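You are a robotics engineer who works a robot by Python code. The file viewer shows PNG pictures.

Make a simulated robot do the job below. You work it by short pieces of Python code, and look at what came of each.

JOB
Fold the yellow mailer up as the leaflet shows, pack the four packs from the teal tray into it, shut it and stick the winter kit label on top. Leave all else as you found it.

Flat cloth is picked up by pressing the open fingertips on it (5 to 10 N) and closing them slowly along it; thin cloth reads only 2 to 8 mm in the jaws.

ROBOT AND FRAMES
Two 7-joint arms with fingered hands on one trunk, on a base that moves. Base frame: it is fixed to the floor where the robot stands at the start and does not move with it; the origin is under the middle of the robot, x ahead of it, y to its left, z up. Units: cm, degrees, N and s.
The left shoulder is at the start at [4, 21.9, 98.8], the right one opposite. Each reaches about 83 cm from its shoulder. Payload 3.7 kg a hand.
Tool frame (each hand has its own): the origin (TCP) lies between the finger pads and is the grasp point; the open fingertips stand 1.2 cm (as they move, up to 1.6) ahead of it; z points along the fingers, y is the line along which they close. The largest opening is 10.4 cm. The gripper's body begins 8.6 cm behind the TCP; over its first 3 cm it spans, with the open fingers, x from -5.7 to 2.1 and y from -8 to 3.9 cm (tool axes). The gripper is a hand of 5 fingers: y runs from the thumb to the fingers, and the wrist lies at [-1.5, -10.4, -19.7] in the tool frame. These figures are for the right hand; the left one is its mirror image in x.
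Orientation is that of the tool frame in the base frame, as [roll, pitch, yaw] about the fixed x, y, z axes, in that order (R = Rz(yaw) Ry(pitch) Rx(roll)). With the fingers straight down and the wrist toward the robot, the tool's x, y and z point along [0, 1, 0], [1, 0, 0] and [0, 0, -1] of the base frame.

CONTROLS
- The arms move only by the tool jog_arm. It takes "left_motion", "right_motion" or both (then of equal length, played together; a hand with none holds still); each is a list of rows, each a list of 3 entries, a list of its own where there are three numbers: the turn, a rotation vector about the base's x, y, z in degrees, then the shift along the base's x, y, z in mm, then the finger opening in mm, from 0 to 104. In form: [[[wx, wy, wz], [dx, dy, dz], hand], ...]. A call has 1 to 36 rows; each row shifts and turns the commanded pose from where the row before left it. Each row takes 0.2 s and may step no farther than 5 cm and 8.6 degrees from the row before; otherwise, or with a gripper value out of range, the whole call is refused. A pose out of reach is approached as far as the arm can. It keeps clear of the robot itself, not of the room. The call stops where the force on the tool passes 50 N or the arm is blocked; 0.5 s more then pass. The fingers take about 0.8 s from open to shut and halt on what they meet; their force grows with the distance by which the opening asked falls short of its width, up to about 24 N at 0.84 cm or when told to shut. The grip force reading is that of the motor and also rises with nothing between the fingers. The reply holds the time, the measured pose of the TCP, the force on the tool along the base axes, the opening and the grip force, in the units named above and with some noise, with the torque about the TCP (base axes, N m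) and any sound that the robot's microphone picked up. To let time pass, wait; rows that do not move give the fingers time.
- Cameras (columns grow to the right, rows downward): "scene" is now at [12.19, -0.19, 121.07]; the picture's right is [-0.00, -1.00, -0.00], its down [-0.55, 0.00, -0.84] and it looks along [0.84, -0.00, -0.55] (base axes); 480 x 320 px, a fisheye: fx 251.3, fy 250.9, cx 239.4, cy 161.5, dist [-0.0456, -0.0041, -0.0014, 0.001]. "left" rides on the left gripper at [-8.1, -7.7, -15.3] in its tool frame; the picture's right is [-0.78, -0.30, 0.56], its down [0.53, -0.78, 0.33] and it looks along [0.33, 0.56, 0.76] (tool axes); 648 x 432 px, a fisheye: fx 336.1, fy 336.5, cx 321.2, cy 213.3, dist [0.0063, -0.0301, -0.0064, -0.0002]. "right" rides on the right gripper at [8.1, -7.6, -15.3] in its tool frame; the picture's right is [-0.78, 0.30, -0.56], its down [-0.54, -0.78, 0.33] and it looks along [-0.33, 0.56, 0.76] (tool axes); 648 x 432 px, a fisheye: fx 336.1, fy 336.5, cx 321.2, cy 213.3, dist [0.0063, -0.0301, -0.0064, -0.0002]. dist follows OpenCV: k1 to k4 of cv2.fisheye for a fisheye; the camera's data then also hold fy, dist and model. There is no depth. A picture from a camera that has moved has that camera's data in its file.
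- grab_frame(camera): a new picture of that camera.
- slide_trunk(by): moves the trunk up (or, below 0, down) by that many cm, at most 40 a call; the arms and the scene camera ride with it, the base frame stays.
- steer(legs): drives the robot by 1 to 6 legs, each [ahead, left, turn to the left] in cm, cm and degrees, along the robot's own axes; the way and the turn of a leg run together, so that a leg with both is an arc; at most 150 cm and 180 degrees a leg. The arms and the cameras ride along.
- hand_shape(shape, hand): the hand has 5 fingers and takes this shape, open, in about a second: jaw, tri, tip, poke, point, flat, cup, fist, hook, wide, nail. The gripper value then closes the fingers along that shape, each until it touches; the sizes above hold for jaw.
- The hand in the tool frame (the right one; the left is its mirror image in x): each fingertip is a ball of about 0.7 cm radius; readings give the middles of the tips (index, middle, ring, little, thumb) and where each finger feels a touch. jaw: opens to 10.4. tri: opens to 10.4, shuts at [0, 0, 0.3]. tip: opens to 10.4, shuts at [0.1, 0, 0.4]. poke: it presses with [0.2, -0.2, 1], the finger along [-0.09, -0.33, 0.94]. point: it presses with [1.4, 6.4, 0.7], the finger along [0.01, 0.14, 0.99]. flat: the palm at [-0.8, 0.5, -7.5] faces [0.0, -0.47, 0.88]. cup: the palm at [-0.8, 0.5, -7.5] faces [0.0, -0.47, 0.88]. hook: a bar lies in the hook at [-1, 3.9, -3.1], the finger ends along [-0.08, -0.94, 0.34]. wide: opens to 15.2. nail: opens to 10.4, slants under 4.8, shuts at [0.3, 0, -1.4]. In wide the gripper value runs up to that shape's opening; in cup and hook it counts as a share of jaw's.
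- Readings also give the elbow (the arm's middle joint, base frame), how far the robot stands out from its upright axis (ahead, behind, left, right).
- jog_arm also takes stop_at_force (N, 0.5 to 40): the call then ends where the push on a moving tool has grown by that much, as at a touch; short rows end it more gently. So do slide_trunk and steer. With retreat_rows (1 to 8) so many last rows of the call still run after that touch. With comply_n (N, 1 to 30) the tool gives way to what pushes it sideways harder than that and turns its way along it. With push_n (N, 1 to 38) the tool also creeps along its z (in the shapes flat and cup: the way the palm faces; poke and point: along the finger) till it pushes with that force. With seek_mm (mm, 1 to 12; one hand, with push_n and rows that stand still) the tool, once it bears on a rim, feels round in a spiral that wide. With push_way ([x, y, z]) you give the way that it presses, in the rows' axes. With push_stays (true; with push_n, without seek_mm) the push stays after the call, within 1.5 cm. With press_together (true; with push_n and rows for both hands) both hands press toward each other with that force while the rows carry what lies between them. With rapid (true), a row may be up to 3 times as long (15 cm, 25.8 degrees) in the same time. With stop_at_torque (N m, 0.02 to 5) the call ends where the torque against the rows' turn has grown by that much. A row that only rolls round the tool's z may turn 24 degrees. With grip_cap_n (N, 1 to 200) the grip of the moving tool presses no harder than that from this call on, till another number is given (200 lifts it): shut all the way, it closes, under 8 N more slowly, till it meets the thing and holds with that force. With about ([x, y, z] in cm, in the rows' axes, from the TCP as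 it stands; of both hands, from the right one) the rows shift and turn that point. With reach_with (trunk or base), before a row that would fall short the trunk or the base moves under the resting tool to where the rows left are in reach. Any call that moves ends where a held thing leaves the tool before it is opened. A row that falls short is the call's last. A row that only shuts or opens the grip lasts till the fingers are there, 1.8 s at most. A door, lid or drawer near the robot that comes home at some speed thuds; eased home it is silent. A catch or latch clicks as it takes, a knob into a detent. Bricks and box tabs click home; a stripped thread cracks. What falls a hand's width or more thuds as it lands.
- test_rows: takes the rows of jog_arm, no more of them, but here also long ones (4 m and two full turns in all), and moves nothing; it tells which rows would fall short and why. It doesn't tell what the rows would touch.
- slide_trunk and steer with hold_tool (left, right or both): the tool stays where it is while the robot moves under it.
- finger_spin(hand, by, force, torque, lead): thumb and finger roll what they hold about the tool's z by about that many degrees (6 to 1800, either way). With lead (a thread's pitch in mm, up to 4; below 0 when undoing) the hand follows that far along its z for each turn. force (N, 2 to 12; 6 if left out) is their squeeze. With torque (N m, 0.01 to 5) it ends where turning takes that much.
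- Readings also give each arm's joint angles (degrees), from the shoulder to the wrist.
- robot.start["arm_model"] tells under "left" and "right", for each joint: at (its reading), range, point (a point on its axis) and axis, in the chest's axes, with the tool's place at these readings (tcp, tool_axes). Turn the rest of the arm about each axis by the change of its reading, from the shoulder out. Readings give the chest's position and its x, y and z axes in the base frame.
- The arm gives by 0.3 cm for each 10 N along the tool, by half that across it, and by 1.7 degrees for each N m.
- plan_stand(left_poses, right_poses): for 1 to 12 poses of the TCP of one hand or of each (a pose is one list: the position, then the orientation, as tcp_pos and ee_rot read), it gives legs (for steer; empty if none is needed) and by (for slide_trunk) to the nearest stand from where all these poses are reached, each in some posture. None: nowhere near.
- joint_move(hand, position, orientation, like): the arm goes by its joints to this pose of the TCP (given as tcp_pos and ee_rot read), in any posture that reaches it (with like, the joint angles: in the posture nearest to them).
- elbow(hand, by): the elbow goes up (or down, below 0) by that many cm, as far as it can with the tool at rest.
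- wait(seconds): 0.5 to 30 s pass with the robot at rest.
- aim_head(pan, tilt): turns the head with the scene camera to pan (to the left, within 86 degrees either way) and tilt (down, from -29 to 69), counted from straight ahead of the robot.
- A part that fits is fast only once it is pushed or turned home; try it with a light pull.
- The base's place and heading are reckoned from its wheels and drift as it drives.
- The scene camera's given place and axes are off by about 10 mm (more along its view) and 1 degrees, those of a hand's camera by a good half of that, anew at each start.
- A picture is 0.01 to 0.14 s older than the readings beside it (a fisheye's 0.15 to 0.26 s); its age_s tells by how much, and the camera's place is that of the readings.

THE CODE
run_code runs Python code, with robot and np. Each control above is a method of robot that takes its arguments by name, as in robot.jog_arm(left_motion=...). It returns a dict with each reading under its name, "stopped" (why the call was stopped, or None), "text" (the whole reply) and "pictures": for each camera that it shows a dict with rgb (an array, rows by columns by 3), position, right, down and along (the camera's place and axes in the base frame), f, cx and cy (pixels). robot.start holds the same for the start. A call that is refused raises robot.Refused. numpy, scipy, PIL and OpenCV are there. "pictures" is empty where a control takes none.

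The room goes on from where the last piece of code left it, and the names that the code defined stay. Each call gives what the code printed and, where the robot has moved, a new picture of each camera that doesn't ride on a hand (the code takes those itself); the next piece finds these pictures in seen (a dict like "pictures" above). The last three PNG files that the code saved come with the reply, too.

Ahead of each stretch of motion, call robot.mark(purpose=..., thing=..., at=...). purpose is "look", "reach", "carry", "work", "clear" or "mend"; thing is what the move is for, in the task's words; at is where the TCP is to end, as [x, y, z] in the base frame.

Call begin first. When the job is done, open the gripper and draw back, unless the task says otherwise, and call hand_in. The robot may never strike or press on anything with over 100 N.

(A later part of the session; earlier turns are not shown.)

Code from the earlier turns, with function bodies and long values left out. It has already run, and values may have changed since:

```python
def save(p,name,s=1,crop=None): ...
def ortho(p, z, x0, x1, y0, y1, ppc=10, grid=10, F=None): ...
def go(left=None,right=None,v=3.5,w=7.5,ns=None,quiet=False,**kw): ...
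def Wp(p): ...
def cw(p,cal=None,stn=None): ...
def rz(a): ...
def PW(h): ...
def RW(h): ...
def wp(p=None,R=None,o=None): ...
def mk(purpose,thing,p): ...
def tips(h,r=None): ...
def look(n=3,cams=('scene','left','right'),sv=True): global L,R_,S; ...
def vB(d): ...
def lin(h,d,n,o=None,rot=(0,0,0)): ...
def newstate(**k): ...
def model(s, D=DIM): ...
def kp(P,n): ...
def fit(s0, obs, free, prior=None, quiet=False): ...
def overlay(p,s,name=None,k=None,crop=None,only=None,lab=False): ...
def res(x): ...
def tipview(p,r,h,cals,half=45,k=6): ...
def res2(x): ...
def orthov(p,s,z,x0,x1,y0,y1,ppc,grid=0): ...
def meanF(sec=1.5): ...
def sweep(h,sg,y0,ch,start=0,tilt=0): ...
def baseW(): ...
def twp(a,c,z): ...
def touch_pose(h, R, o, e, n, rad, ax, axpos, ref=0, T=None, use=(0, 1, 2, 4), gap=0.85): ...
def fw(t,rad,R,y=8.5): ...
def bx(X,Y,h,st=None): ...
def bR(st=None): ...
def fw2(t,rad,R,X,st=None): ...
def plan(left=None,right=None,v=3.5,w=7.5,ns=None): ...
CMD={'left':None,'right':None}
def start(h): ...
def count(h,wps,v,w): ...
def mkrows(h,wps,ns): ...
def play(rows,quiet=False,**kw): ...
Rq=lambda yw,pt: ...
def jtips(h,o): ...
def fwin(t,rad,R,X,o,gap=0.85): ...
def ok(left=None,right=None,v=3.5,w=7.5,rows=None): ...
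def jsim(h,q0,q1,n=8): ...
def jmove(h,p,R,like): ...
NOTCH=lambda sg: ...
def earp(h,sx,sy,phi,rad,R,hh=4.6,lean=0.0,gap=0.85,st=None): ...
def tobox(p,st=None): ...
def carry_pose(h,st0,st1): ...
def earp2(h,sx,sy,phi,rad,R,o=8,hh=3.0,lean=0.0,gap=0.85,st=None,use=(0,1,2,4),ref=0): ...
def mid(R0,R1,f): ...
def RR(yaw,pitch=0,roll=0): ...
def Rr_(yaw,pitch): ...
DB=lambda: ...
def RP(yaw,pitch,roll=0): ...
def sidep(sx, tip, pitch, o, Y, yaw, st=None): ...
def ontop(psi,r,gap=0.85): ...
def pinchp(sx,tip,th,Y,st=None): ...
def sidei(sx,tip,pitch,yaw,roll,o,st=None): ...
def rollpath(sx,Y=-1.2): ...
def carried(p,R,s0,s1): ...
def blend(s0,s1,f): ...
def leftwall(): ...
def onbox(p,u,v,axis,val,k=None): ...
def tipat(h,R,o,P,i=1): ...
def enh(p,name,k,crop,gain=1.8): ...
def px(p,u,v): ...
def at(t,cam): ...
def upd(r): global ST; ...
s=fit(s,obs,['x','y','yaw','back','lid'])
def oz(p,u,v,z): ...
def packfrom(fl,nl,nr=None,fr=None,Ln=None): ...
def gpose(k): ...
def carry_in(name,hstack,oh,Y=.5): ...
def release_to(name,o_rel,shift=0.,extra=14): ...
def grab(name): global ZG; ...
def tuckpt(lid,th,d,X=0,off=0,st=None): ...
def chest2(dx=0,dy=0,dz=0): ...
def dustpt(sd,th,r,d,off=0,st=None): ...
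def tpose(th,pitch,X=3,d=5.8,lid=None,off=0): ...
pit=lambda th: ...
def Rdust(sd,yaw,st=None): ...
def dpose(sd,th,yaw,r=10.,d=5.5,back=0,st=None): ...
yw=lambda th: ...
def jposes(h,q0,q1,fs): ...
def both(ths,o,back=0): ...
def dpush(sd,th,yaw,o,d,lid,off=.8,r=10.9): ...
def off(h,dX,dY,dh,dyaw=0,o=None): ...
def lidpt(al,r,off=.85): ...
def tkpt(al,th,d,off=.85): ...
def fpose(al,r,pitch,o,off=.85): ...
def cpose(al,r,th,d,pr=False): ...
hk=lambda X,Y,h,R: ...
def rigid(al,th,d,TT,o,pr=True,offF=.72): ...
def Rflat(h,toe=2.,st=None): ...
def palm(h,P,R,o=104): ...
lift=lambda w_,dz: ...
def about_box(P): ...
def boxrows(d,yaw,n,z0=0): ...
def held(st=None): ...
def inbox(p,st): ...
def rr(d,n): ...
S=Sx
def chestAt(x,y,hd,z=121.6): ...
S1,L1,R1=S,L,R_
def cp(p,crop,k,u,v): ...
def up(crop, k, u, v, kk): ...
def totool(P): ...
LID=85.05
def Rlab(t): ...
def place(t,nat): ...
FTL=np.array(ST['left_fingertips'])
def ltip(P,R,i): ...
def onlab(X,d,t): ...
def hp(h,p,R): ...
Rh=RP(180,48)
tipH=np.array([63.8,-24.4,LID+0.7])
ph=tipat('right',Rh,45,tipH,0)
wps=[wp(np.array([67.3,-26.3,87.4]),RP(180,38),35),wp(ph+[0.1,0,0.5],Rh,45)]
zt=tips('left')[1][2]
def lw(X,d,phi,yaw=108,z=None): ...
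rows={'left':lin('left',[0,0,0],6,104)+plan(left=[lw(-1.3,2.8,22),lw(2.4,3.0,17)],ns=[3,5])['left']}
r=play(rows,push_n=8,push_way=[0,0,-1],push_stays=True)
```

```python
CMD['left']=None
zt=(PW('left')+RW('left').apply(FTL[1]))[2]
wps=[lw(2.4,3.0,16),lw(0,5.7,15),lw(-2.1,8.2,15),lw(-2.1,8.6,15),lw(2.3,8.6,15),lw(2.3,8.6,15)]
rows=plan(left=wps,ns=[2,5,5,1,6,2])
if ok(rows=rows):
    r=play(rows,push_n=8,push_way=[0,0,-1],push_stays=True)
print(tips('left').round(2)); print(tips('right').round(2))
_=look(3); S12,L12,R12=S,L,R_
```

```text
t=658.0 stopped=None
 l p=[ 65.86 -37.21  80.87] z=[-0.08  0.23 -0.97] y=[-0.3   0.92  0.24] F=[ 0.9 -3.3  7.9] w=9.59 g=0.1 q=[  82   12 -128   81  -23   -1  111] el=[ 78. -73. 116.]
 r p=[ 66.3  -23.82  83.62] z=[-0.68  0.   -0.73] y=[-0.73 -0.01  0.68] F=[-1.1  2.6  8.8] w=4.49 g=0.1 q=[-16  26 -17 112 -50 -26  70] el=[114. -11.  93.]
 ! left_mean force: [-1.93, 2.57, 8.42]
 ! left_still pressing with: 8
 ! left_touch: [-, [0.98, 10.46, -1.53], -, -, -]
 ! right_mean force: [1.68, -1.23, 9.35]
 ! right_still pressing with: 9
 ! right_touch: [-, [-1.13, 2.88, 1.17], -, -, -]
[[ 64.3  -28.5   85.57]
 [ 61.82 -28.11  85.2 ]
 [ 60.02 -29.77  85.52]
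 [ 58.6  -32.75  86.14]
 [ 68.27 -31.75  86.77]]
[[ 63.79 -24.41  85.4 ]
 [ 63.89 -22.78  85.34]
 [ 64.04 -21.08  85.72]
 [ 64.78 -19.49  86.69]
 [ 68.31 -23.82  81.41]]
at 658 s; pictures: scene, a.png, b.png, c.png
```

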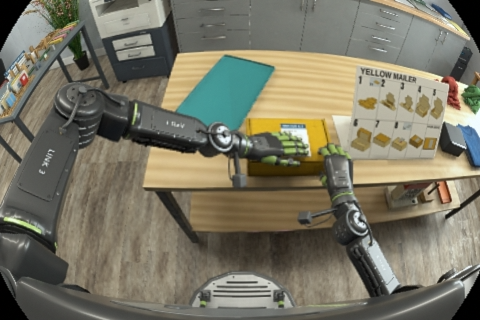

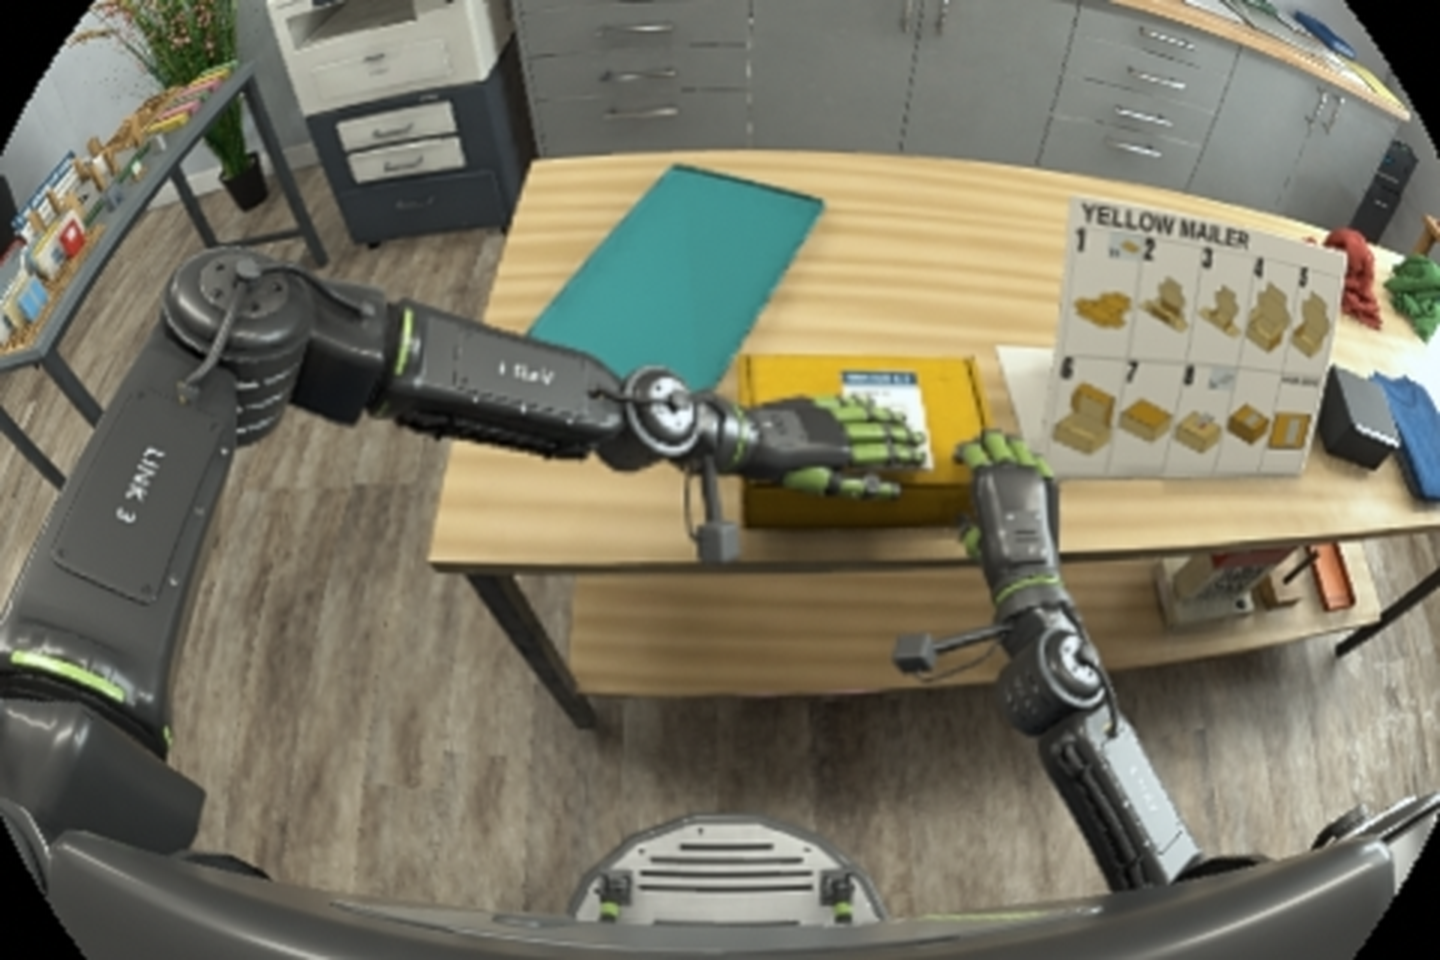

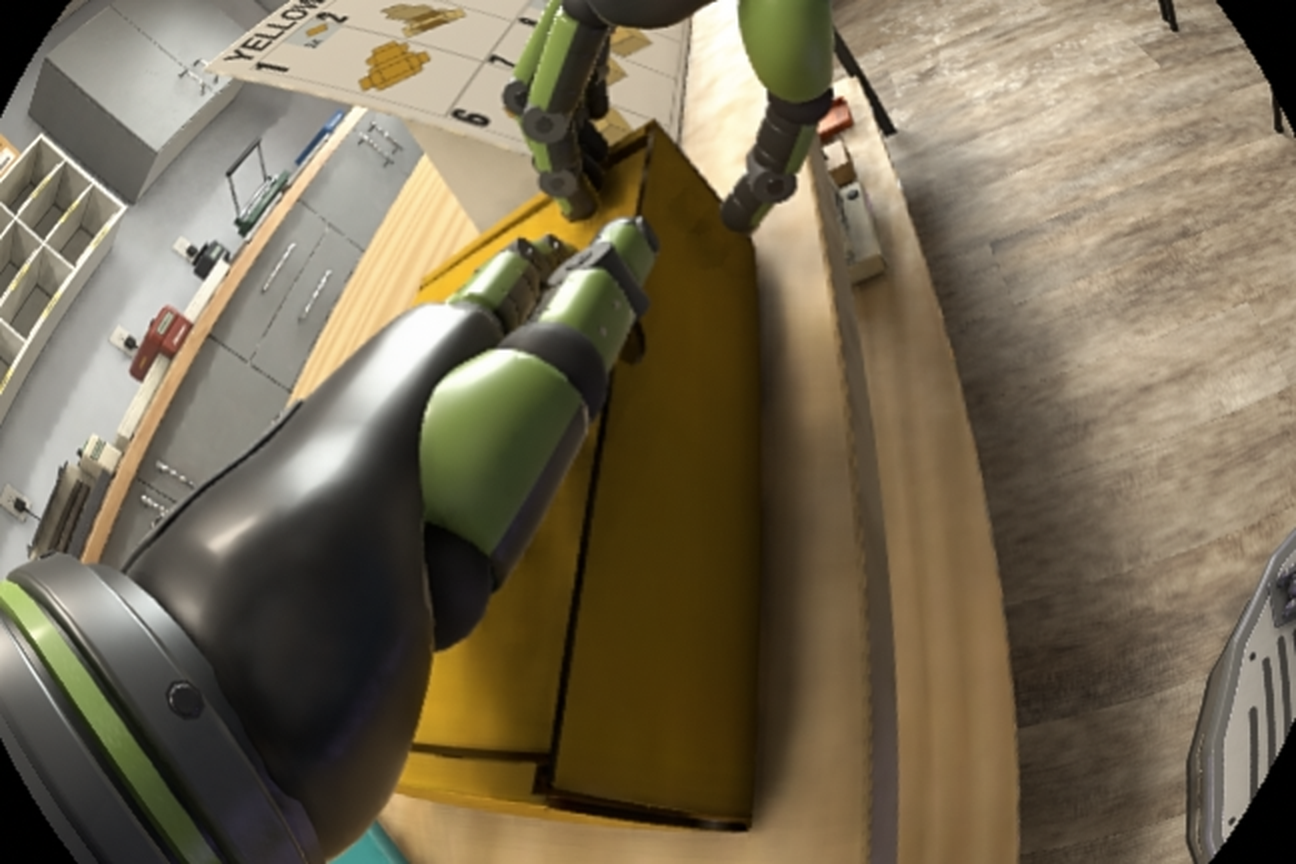

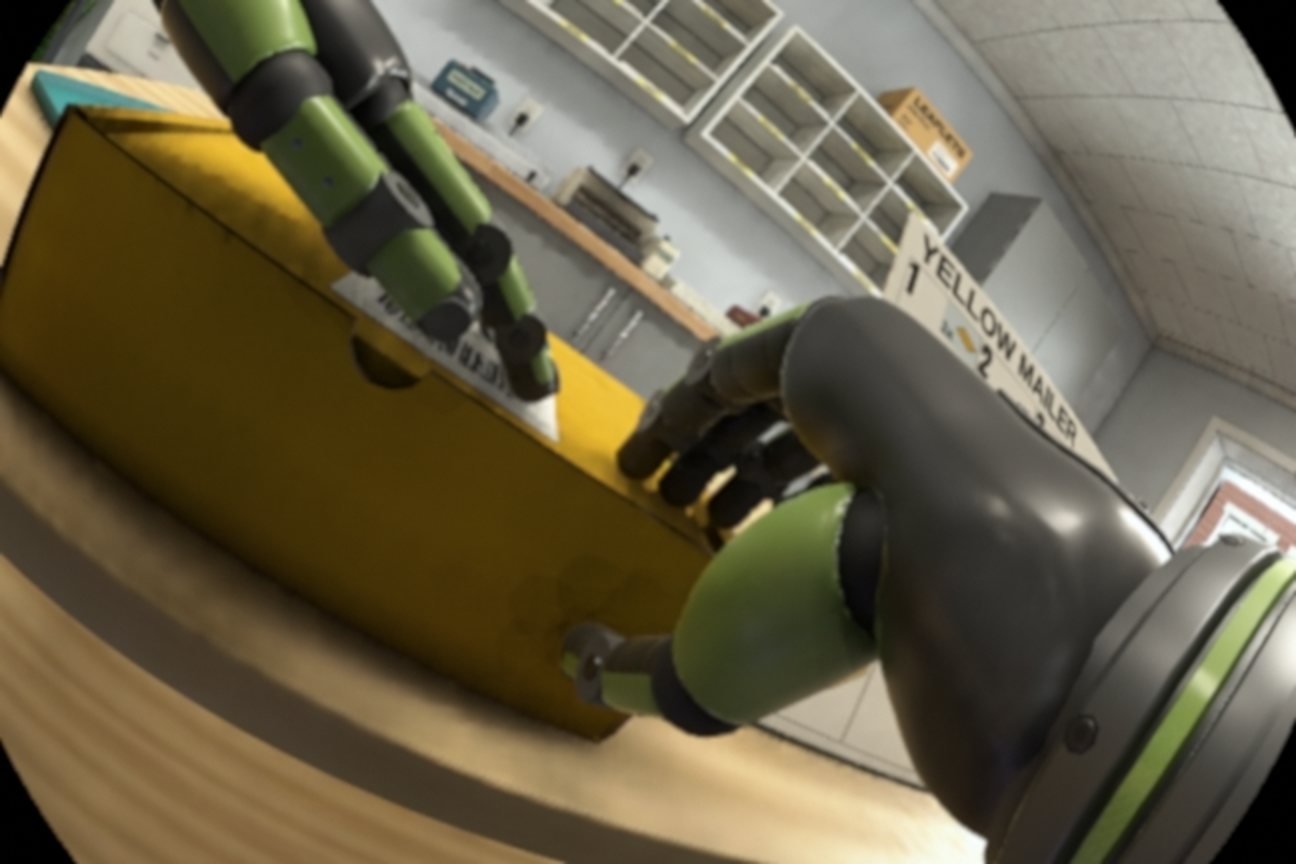

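```python
CMD['left']=None; CMD['right']=None
pl,pr=PW('left'),PW('right')
Rf=RP(125,85); pf=np.array([66.,-47.,100.])-Rf.apply(FTL[1])
Lw=[wp(pl+[0,-0.3,3.0],RW('left'),104),wp(pf,Rf,104)]
Rw=[wp(pr+[0.8,0,2.6],RW('right'),50),wp(np.array([79.,-21.,97.]),RP(180,35),104)]
mk('clear','yellow mailer, packed, shut and labelled',pf)
rows=plan(Lw,Rw,ns=[3,8])
if ok(rows=rows): r=play(rows)
_=look(5); S13,L13,R13=S,L,R_
```

```text
t=661.3 stopped=None
 l p=[ 72.97 -54.88  96.73] z=[-0.03  0.04 -1.  ] y=[-0.57  0.82  0.05] F=[ 0.  -0.4  0.4] w=9.59 g=0.0 q=[ 126   36 -147  127   41  -15   69] el=[ 86. -86. 136.]
 r p=[ 79.3  -21.25  96.45] z=[-0.81 -0.01 -0.59] y=[-0.59  0.    0.81] F=[-0.2 -0.6  0.9] w=9.89 g=0.0 q=[-50  17   5 142 -71 -11  86] el=[130. -15. 101.]
at 661 s; pictures: scene, a.png, b.png, c.png
```

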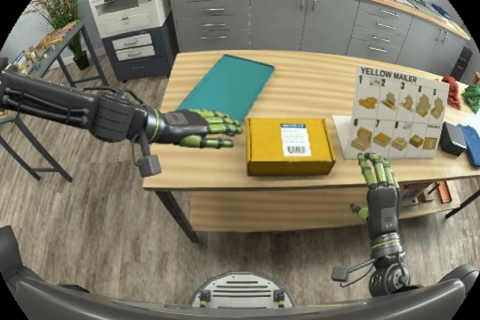

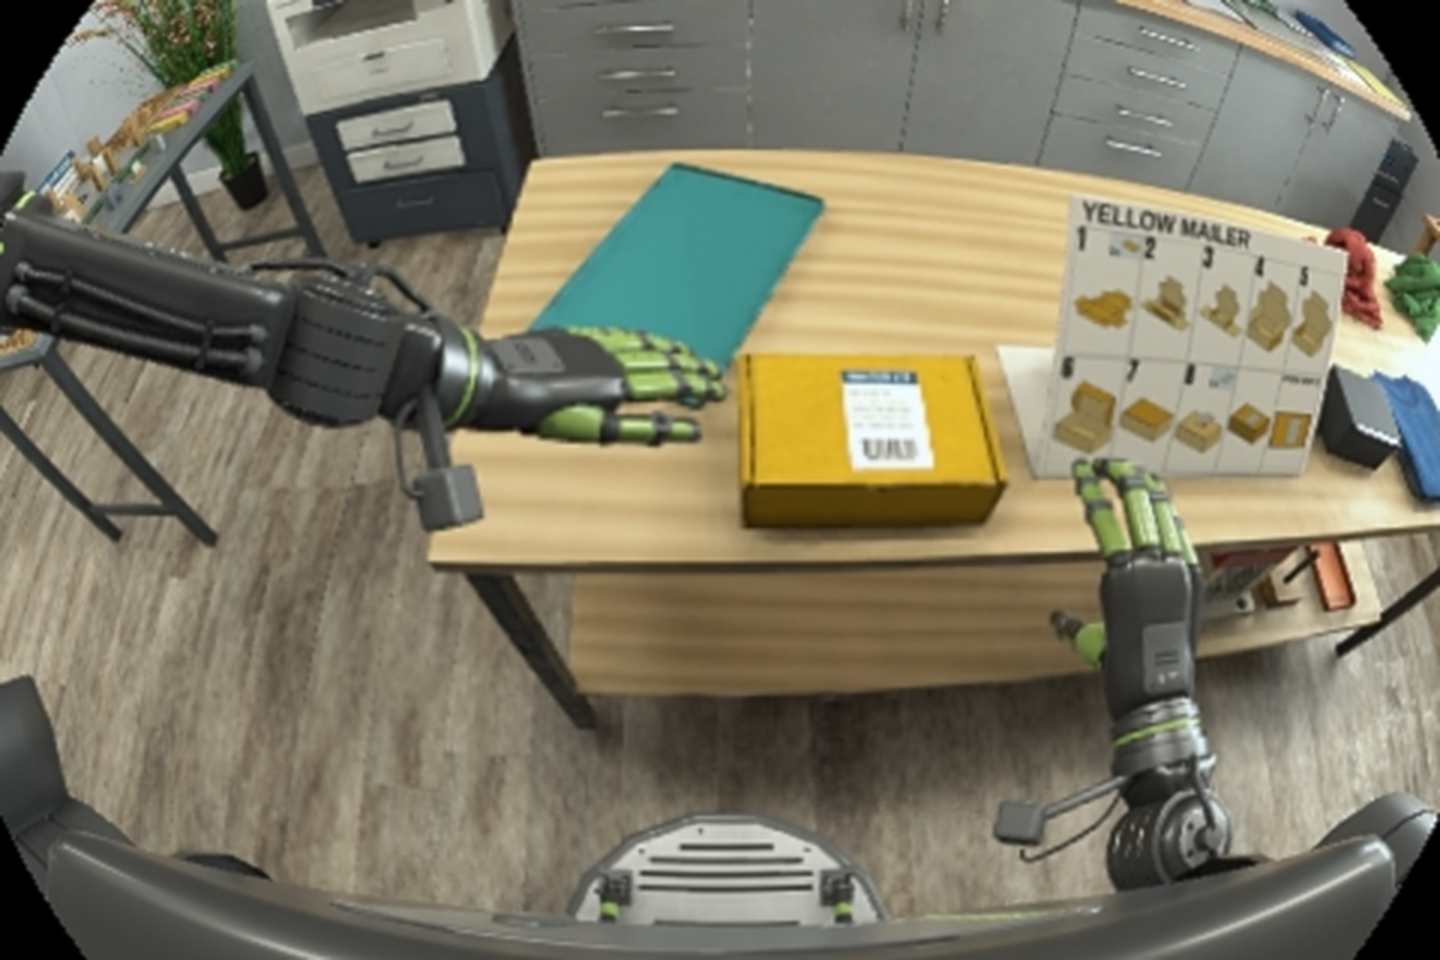

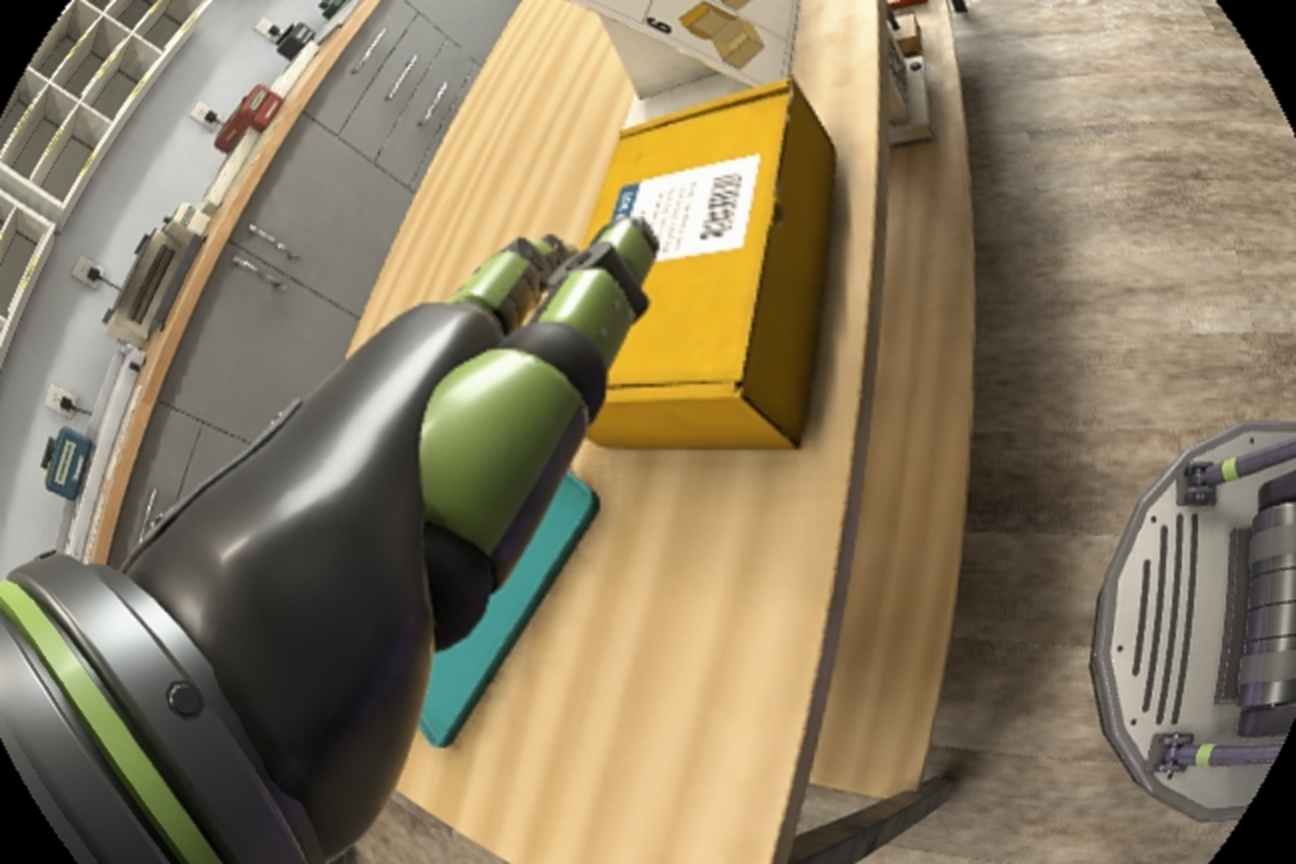

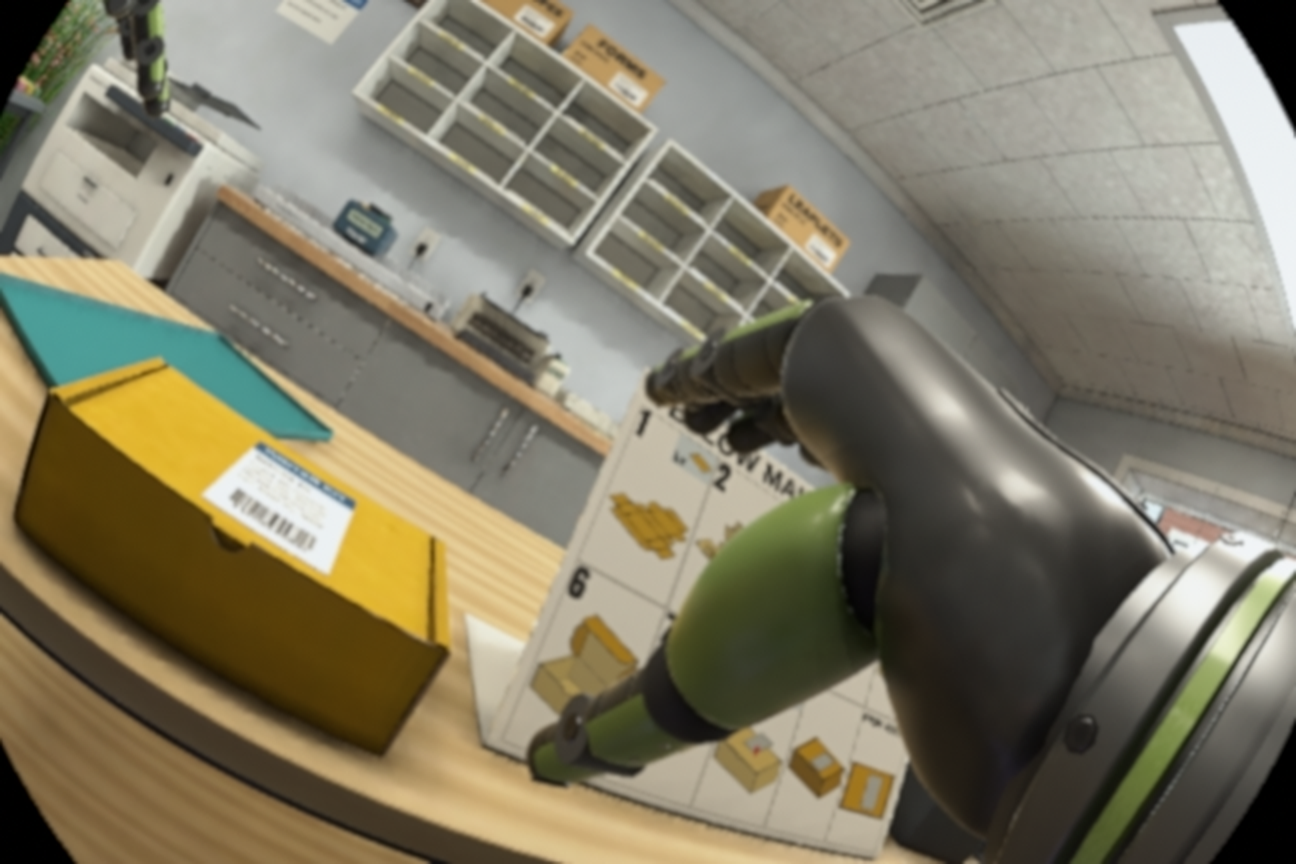

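```python
_=look(6,sv=False)
o1=ortho(cw(S),84.9,47,70,-48,-16,25,0); o2=ortho(cw(R_),84.9,47,70,-48,-16,25,0)
save(np.vstack([o1[::-1,::-1],o2[::-1,::-1]]),'a.png')
t=fit(dict(s),[(R_,('soL',1),50,390),(R_,('soL',0),15,522),(R_,('soR',1),450,652),(R_,('soR',0),382,756),(R_,('soL',2),160,358),(R_,('soR',2),443,541)],['x','y','yaw'])
c=np.array([oz(R_,u,v,84.9) for u,v in [(259,443),(356,503),(329,574),(203,495)]]); 
cb=rz(-t['yaw']).apply(c-[t['x'],t['y'],77.15]); print(cb.round(2),cb.mean(0).round(2))
p0=robot.start['pictures']['scene']; save(p0,'b.png',3); save(S1,'c.png',3)
```

```text
{'x': 58.7, 'y': -32.3, 'yaw': 90.4}
res [1.  0.6 0.5 0.1 0.4 0.4]
[[-2.33  5.32  7.75]
 [ 5.27  5.47  7.75]
 [ 5.21 -6.27  7.75]
 [-2.28 -6.19  7.75]] [ 1.47 -0.42  7.75]
at 661 s; pictures: a.png, b.png, c.png
```

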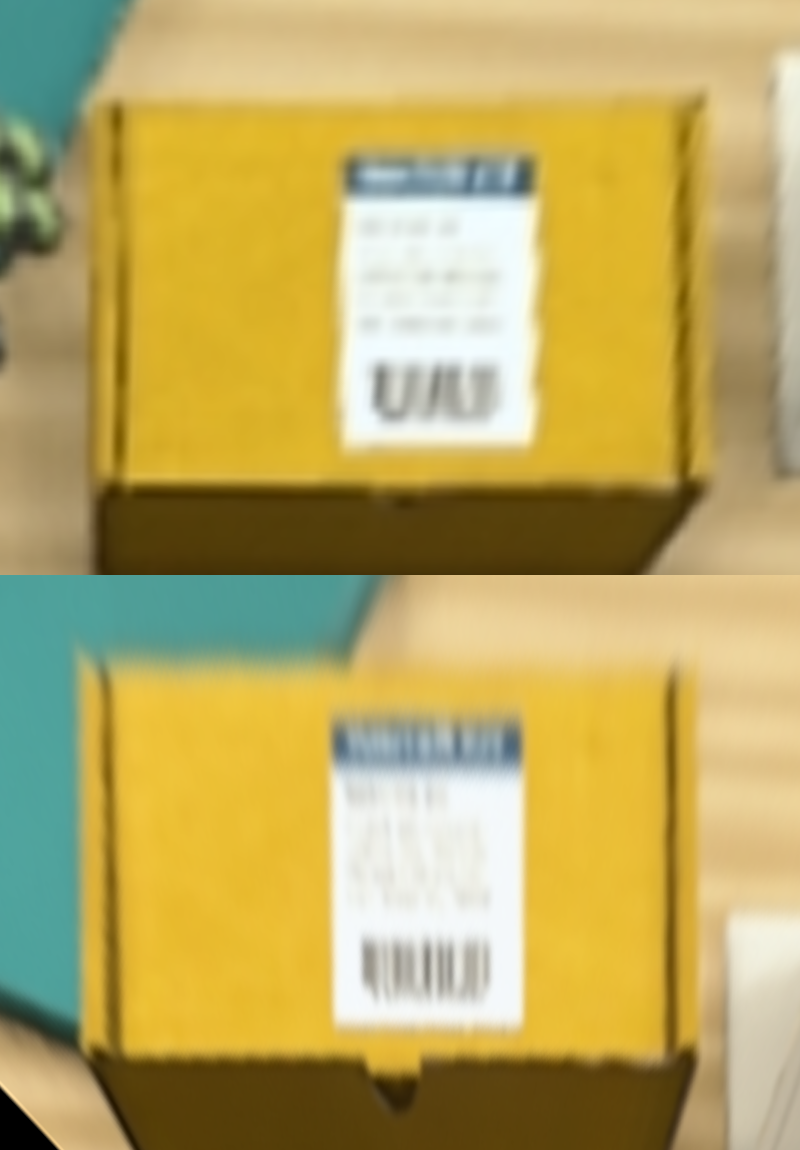

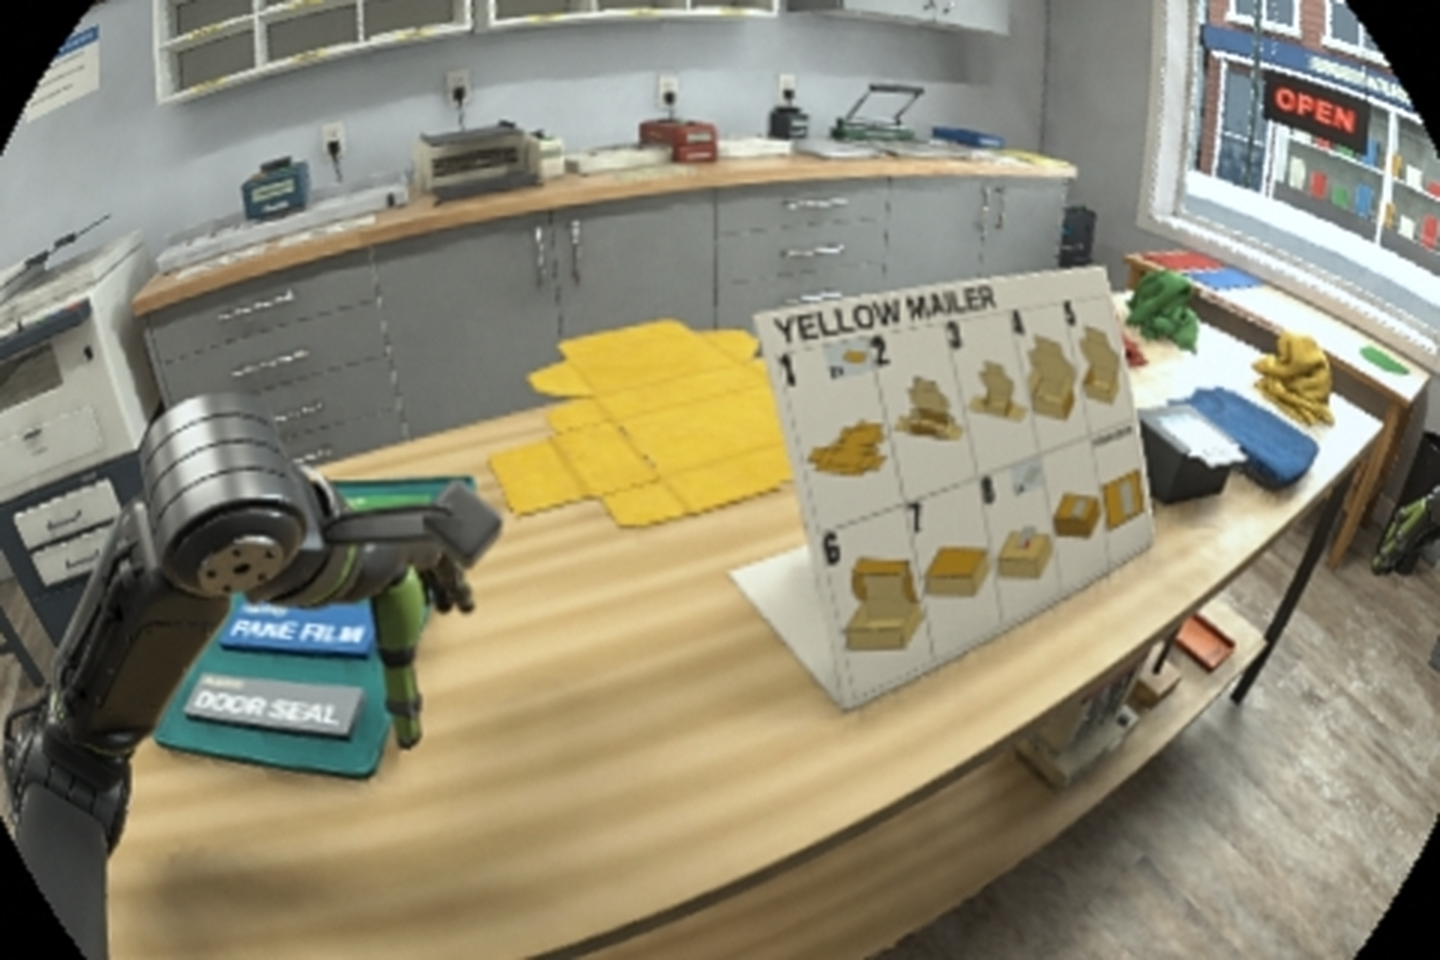

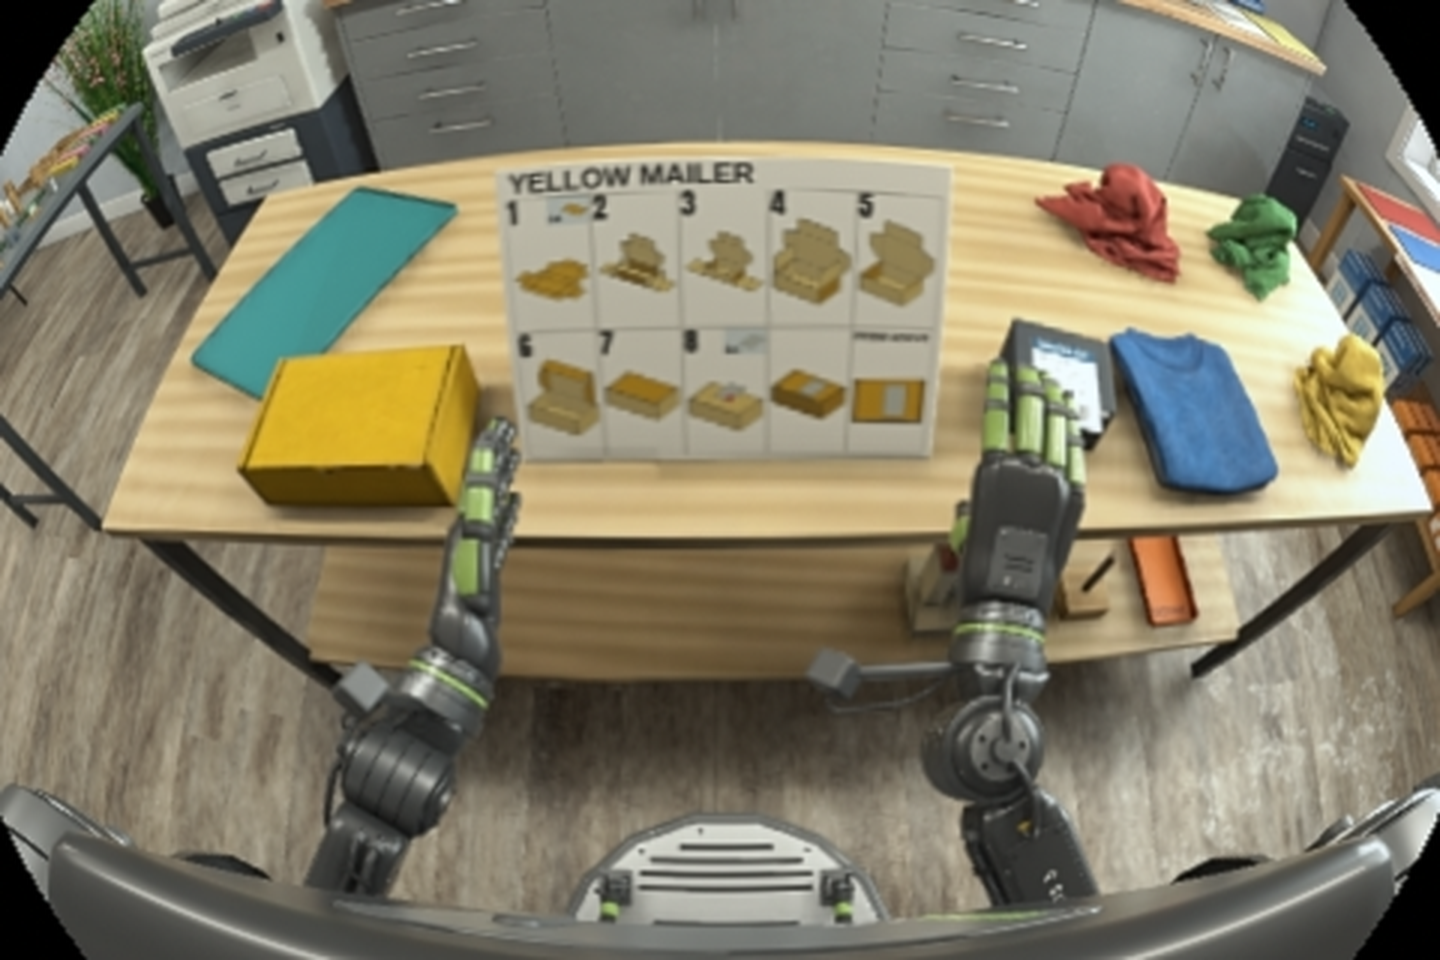

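Request:
hand_in()

```text
Handed in.
```

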